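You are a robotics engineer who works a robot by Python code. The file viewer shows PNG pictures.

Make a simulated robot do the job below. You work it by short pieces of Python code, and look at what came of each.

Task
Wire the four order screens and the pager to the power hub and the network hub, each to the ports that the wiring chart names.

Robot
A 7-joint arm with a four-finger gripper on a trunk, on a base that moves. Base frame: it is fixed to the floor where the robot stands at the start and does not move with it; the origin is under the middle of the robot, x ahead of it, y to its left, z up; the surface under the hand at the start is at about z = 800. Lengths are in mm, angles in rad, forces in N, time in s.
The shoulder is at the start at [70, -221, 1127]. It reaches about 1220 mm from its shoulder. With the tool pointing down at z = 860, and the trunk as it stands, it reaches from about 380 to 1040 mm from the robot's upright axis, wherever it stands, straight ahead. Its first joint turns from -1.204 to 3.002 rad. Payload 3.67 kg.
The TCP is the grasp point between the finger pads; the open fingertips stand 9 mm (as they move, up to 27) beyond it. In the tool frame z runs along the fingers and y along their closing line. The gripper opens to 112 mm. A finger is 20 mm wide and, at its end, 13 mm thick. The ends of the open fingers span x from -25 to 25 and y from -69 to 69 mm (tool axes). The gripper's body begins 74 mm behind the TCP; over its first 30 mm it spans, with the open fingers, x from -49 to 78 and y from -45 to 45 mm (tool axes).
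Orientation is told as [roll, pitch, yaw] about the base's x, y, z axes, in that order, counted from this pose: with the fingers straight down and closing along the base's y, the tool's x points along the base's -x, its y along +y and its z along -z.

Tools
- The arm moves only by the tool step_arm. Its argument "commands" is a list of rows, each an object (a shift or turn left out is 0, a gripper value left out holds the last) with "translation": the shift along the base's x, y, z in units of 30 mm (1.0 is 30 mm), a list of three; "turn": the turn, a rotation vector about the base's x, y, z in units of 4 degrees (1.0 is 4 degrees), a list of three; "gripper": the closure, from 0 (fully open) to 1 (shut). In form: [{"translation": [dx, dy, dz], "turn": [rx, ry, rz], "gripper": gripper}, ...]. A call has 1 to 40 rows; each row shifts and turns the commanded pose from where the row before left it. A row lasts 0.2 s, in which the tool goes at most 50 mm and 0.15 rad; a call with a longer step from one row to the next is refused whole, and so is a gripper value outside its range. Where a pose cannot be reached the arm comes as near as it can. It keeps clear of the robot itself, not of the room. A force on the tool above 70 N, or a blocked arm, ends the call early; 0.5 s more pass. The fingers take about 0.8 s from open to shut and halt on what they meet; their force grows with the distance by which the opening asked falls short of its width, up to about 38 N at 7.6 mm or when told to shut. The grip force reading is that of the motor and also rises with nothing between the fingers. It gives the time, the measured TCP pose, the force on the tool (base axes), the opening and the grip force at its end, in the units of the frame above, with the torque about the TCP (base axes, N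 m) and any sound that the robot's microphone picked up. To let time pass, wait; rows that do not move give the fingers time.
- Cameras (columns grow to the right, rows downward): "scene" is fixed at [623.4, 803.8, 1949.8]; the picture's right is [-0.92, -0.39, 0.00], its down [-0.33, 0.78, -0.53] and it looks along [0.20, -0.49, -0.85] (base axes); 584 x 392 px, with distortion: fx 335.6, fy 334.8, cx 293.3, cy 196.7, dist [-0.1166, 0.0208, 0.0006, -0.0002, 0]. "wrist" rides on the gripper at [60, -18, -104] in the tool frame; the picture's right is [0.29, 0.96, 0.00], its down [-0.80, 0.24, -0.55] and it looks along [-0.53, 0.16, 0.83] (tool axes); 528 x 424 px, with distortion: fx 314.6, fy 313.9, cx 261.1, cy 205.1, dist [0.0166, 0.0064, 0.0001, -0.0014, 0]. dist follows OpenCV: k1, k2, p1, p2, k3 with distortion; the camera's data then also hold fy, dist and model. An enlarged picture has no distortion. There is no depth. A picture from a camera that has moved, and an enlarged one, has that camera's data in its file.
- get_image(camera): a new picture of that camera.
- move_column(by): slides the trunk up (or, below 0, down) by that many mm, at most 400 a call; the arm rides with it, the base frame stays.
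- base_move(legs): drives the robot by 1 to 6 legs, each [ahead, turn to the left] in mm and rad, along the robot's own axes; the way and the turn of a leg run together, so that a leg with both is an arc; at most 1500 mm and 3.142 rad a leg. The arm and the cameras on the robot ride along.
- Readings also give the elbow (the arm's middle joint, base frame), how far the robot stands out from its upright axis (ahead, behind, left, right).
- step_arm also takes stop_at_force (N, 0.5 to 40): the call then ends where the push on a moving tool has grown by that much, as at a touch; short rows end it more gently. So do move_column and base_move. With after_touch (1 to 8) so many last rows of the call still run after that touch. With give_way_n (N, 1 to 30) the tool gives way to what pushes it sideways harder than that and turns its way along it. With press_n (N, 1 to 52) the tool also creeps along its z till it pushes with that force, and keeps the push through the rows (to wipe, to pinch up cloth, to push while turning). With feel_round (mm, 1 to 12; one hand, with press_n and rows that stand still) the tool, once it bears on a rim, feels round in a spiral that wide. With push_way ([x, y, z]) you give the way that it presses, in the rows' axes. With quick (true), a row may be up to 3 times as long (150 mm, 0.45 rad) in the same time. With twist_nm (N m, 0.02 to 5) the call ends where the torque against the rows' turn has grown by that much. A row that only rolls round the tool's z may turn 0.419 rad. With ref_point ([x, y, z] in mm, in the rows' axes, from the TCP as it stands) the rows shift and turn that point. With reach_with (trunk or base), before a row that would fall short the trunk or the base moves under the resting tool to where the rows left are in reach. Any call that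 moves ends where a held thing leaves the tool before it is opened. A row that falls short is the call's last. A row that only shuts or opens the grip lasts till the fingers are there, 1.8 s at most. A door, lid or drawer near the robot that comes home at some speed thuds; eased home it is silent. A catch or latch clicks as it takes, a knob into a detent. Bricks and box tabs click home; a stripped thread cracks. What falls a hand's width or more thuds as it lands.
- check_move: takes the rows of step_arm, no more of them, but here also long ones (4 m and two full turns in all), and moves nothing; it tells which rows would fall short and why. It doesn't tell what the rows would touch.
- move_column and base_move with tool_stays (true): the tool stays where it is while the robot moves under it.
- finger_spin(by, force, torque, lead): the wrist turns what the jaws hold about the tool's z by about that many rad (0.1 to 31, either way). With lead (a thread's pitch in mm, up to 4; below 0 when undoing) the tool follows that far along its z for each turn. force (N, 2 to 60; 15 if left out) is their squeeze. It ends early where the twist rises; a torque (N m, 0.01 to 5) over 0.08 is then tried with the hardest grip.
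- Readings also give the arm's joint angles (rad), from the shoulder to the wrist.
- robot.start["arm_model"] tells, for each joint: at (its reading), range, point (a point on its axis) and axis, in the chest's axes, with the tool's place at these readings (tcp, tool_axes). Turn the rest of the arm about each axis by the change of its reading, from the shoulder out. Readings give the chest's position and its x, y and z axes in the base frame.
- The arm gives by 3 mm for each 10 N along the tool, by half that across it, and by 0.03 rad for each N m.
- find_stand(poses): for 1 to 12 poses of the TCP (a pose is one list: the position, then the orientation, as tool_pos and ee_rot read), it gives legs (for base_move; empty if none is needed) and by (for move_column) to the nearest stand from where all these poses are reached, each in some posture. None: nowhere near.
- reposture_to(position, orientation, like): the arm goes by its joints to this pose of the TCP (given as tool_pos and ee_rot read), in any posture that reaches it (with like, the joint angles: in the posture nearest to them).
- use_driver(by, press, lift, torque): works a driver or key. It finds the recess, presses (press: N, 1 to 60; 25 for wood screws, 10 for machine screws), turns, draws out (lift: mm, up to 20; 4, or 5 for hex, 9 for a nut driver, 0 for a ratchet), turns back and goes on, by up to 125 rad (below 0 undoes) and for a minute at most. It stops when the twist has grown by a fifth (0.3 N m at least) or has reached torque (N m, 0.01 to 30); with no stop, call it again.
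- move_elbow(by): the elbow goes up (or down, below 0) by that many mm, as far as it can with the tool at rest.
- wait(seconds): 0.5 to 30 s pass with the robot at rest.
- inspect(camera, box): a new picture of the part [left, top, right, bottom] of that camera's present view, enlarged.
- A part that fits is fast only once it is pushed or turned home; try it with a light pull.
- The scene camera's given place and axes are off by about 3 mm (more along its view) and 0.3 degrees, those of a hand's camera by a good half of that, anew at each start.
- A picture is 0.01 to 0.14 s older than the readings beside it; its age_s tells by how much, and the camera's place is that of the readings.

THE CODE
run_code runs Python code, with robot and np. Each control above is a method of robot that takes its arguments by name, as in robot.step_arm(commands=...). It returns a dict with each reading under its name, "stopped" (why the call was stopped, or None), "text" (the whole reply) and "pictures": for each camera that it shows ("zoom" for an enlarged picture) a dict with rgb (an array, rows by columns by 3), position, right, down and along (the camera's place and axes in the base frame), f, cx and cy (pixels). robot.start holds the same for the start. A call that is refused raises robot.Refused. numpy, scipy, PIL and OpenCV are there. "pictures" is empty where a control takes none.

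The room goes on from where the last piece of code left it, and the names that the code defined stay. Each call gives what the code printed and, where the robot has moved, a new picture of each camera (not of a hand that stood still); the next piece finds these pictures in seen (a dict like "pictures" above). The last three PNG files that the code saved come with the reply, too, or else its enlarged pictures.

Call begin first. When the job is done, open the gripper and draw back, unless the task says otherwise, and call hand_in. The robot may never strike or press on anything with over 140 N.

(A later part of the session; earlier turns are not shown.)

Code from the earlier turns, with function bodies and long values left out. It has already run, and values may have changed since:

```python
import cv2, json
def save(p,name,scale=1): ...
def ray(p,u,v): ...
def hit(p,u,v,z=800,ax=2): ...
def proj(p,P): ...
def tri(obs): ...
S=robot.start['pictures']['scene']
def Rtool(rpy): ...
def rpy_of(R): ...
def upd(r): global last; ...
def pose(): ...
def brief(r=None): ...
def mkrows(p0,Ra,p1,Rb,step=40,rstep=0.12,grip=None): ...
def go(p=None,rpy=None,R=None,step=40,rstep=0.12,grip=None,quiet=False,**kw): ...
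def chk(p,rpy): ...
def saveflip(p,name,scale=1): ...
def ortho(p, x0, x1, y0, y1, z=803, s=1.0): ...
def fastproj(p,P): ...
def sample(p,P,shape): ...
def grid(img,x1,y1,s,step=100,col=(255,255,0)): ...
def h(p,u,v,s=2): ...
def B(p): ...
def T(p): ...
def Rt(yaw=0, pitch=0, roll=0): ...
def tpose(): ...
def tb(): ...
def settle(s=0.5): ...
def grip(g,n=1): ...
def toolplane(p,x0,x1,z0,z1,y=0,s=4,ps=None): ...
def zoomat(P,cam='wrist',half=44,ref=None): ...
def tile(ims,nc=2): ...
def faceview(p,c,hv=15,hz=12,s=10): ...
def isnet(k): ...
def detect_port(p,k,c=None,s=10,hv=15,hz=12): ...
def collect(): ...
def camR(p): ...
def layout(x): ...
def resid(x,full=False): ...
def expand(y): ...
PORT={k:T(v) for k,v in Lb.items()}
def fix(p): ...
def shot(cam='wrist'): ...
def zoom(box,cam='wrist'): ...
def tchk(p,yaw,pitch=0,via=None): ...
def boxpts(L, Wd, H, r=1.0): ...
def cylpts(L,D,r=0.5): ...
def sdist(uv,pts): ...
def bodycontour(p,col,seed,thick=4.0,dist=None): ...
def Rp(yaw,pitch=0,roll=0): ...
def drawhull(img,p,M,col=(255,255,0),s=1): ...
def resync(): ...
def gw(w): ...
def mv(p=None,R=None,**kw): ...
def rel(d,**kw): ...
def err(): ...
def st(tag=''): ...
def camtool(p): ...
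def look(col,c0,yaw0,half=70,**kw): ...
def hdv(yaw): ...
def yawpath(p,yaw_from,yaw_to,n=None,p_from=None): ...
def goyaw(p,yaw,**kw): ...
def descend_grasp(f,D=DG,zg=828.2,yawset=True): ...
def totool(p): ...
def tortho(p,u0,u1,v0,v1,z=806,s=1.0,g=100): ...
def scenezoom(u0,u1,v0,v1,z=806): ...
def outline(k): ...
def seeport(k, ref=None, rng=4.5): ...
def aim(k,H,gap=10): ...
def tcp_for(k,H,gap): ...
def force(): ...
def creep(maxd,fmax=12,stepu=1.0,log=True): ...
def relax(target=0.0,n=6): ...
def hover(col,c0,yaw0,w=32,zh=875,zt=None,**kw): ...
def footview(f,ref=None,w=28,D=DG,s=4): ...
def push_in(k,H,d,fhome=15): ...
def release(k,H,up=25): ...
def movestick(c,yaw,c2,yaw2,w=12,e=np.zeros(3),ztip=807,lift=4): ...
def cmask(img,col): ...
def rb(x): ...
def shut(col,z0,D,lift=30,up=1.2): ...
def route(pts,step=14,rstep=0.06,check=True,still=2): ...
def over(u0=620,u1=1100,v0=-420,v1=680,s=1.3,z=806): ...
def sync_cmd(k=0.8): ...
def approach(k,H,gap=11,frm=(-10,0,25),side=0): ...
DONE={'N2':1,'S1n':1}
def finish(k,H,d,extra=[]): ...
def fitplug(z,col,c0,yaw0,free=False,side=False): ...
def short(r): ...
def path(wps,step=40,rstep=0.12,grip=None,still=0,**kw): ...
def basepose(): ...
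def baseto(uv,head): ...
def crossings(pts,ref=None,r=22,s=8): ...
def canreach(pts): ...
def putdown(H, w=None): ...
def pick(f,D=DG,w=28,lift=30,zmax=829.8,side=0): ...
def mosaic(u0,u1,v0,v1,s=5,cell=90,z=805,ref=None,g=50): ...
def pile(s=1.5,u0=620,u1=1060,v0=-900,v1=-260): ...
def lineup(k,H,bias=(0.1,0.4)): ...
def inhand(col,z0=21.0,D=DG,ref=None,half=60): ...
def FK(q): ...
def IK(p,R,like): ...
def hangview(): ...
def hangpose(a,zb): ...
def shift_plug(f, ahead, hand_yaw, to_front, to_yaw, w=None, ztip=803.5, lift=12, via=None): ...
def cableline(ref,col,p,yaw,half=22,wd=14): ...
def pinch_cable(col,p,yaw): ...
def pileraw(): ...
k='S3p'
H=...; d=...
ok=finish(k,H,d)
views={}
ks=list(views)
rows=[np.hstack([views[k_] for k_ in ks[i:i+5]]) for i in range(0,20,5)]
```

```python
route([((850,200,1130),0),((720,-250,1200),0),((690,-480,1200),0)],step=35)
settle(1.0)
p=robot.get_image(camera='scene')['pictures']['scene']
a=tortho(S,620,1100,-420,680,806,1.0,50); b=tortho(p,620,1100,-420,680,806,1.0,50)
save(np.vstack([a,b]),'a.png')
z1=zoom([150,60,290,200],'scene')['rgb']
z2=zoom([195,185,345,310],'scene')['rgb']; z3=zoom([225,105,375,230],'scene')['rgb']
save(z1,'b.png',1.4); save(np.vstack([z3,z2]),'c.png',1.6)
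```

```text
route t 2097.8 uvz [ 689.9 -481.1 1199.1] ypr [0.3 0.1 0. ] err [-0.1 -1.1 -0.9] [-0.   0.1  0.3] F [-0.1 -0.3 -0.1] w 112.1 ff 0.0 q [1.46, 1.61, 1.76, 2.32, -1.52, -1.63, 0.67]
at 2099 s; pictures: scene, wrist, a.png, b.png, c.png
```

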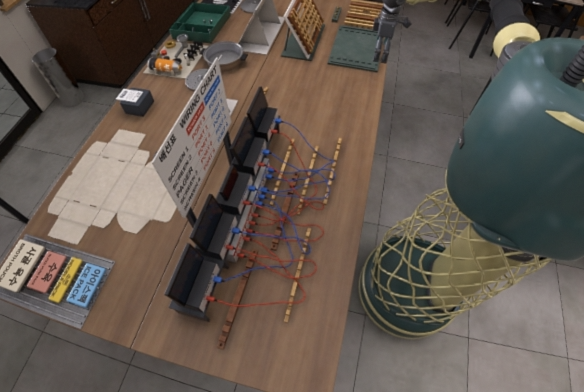

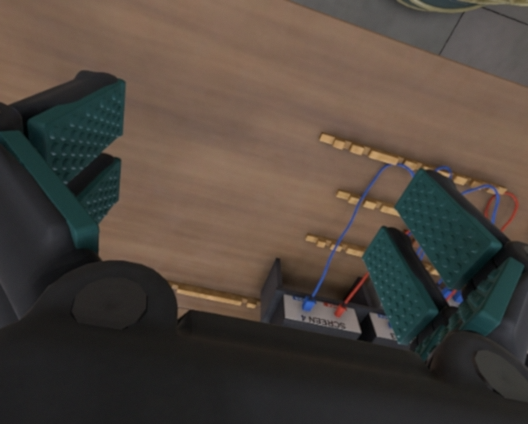

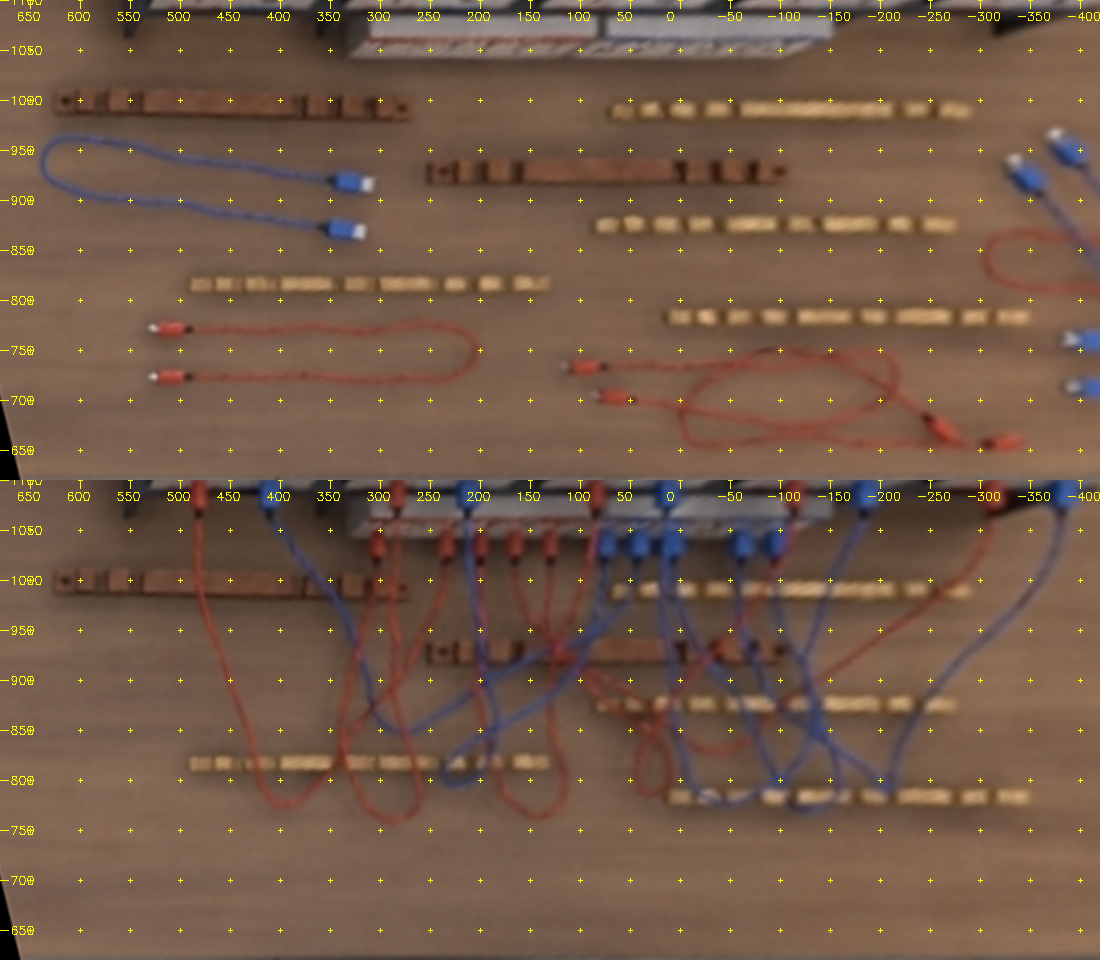

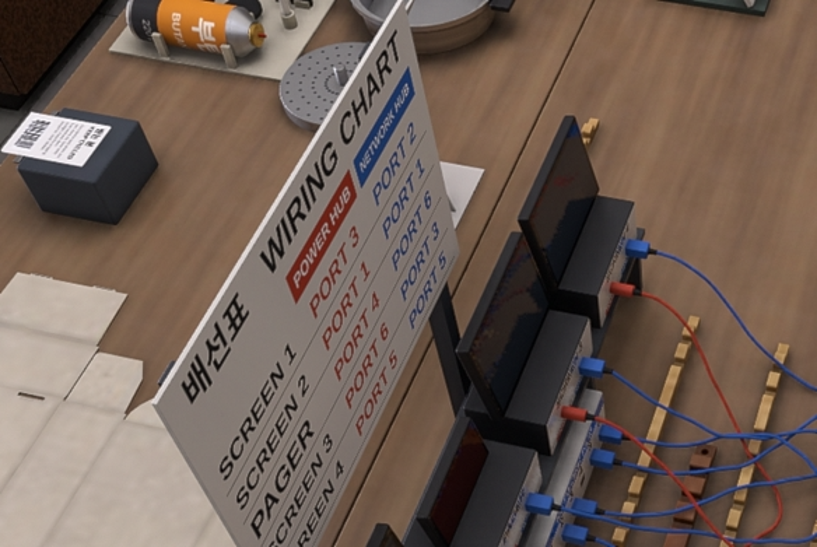

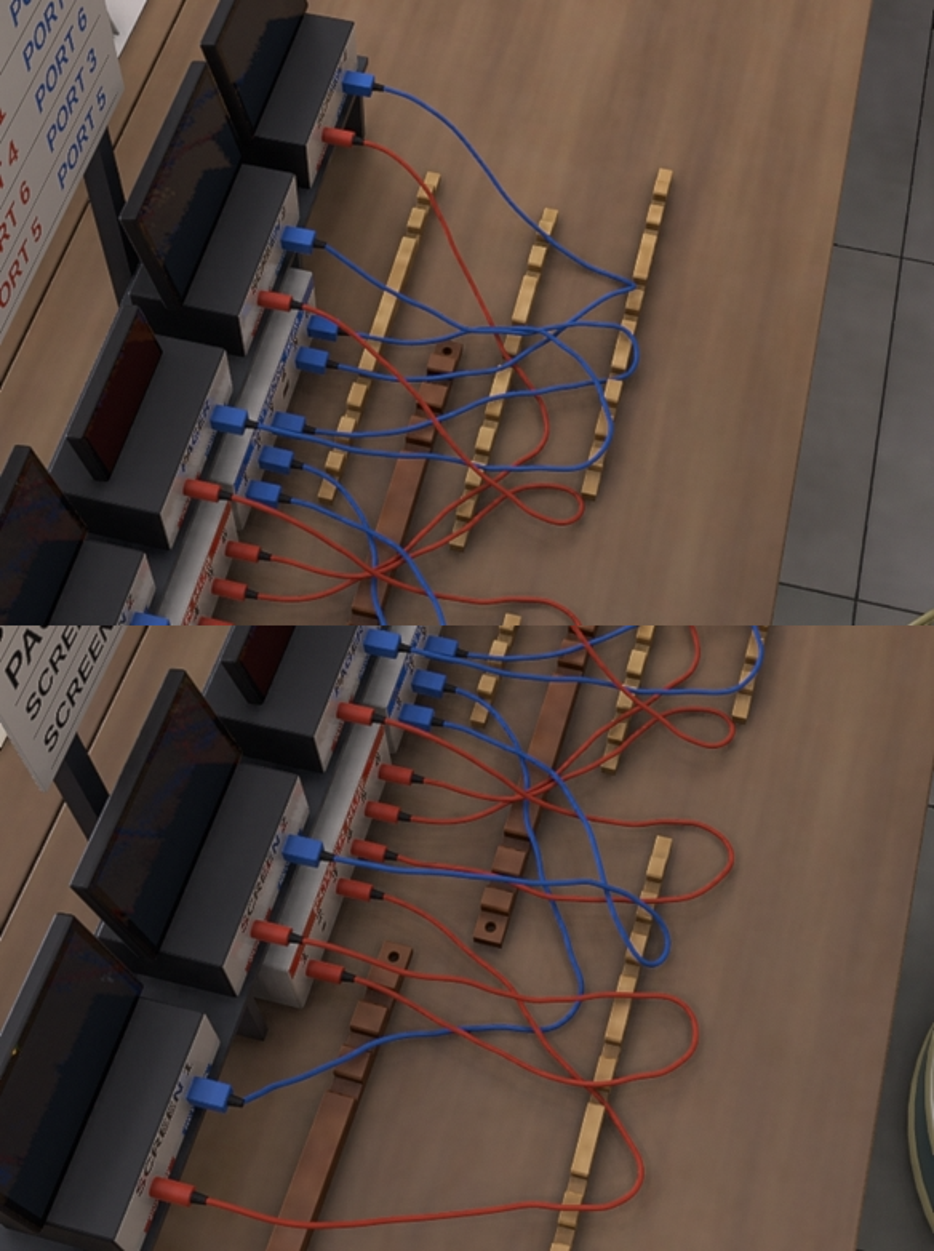

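```python
s0=robot.start['pictures']['scene']['rgb']; s1=robot.get_image(camera='scene')['pictures']['scene']['rgb']
df=np.abs(cv2.GaussianBlur(s0.astype(np.float32),(3,3),0)-cv2.GaussianBlur(s1.astype(np.float32),(3,3),0)).max(2)
df=np.repeat(np.clip(df*3,0,255).astype(np.uint8)[...,None],3,2)
save(np.vstack([np.hstack([s0,s1]),np.hstack([df,np.zeros_like(df)])]),'a.png',1.3); st()
```

```text
t 2098.8 uvz [ 690.1 -481.5 1200.4] ypr [ 0.2  0.1 -0. ] err [ 0.1 -1.5  0.4] [-0.   0.1  0.2] F [-0.1  0.1 -0. ] w 112.1 ff 0.1 q [1.46, 1.61, 1.76, 2.32, -1.52, -1.63, 0.67]
at 2099 s; pictures: a.png
```

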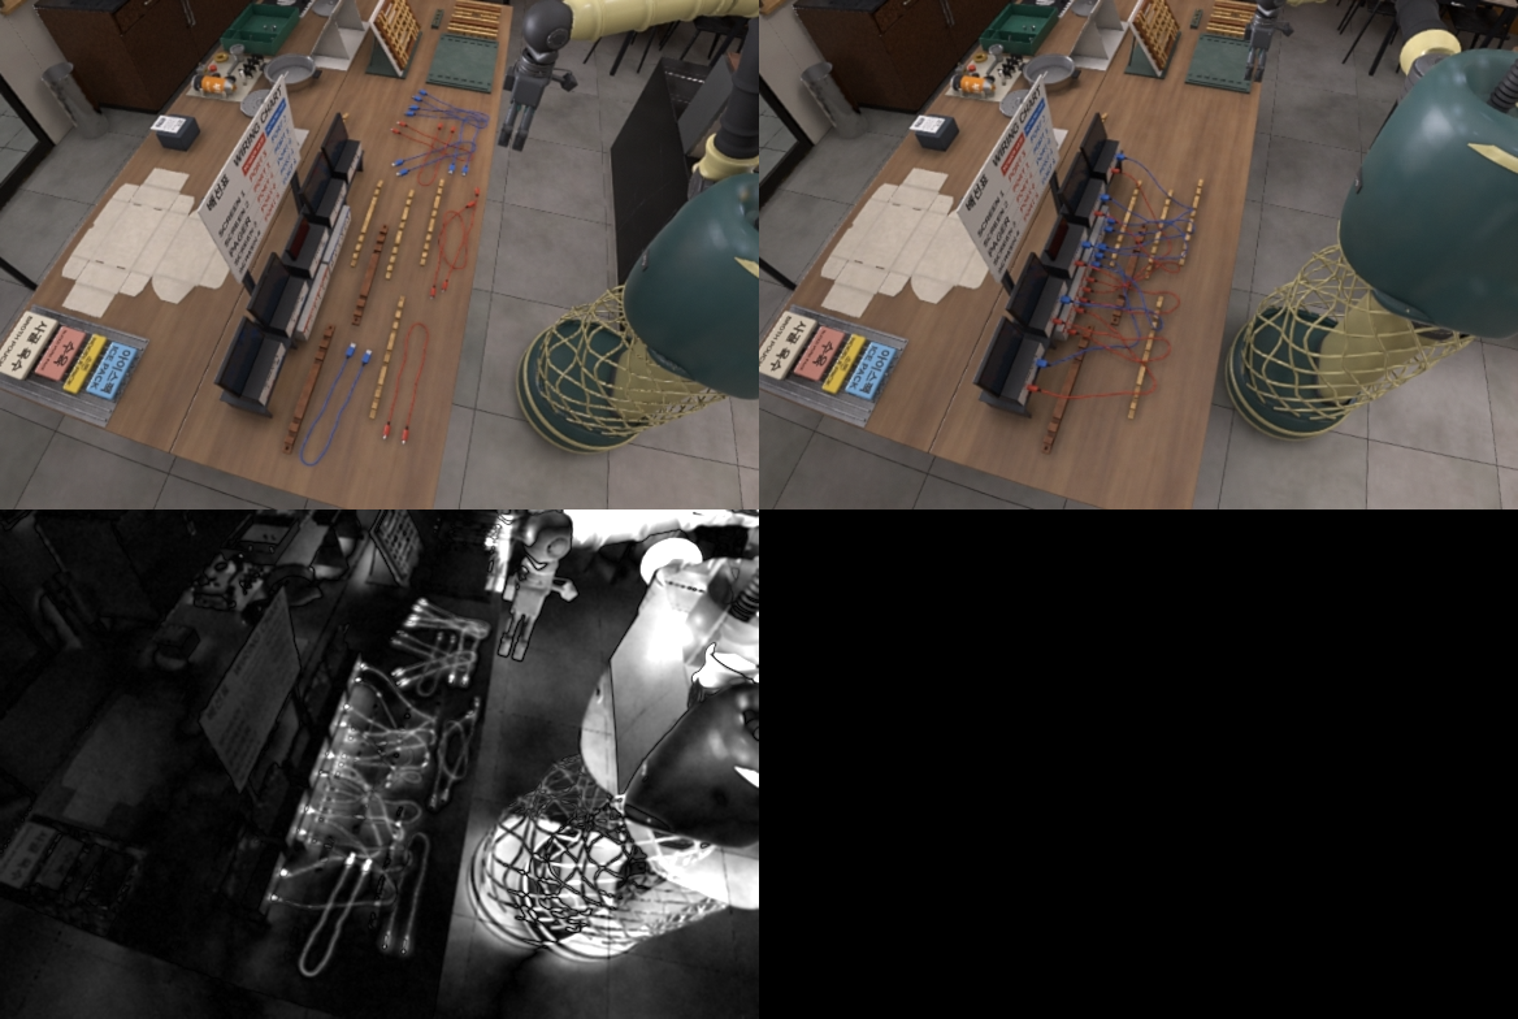

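Request:
hand_in()

```text
Handed in.
```

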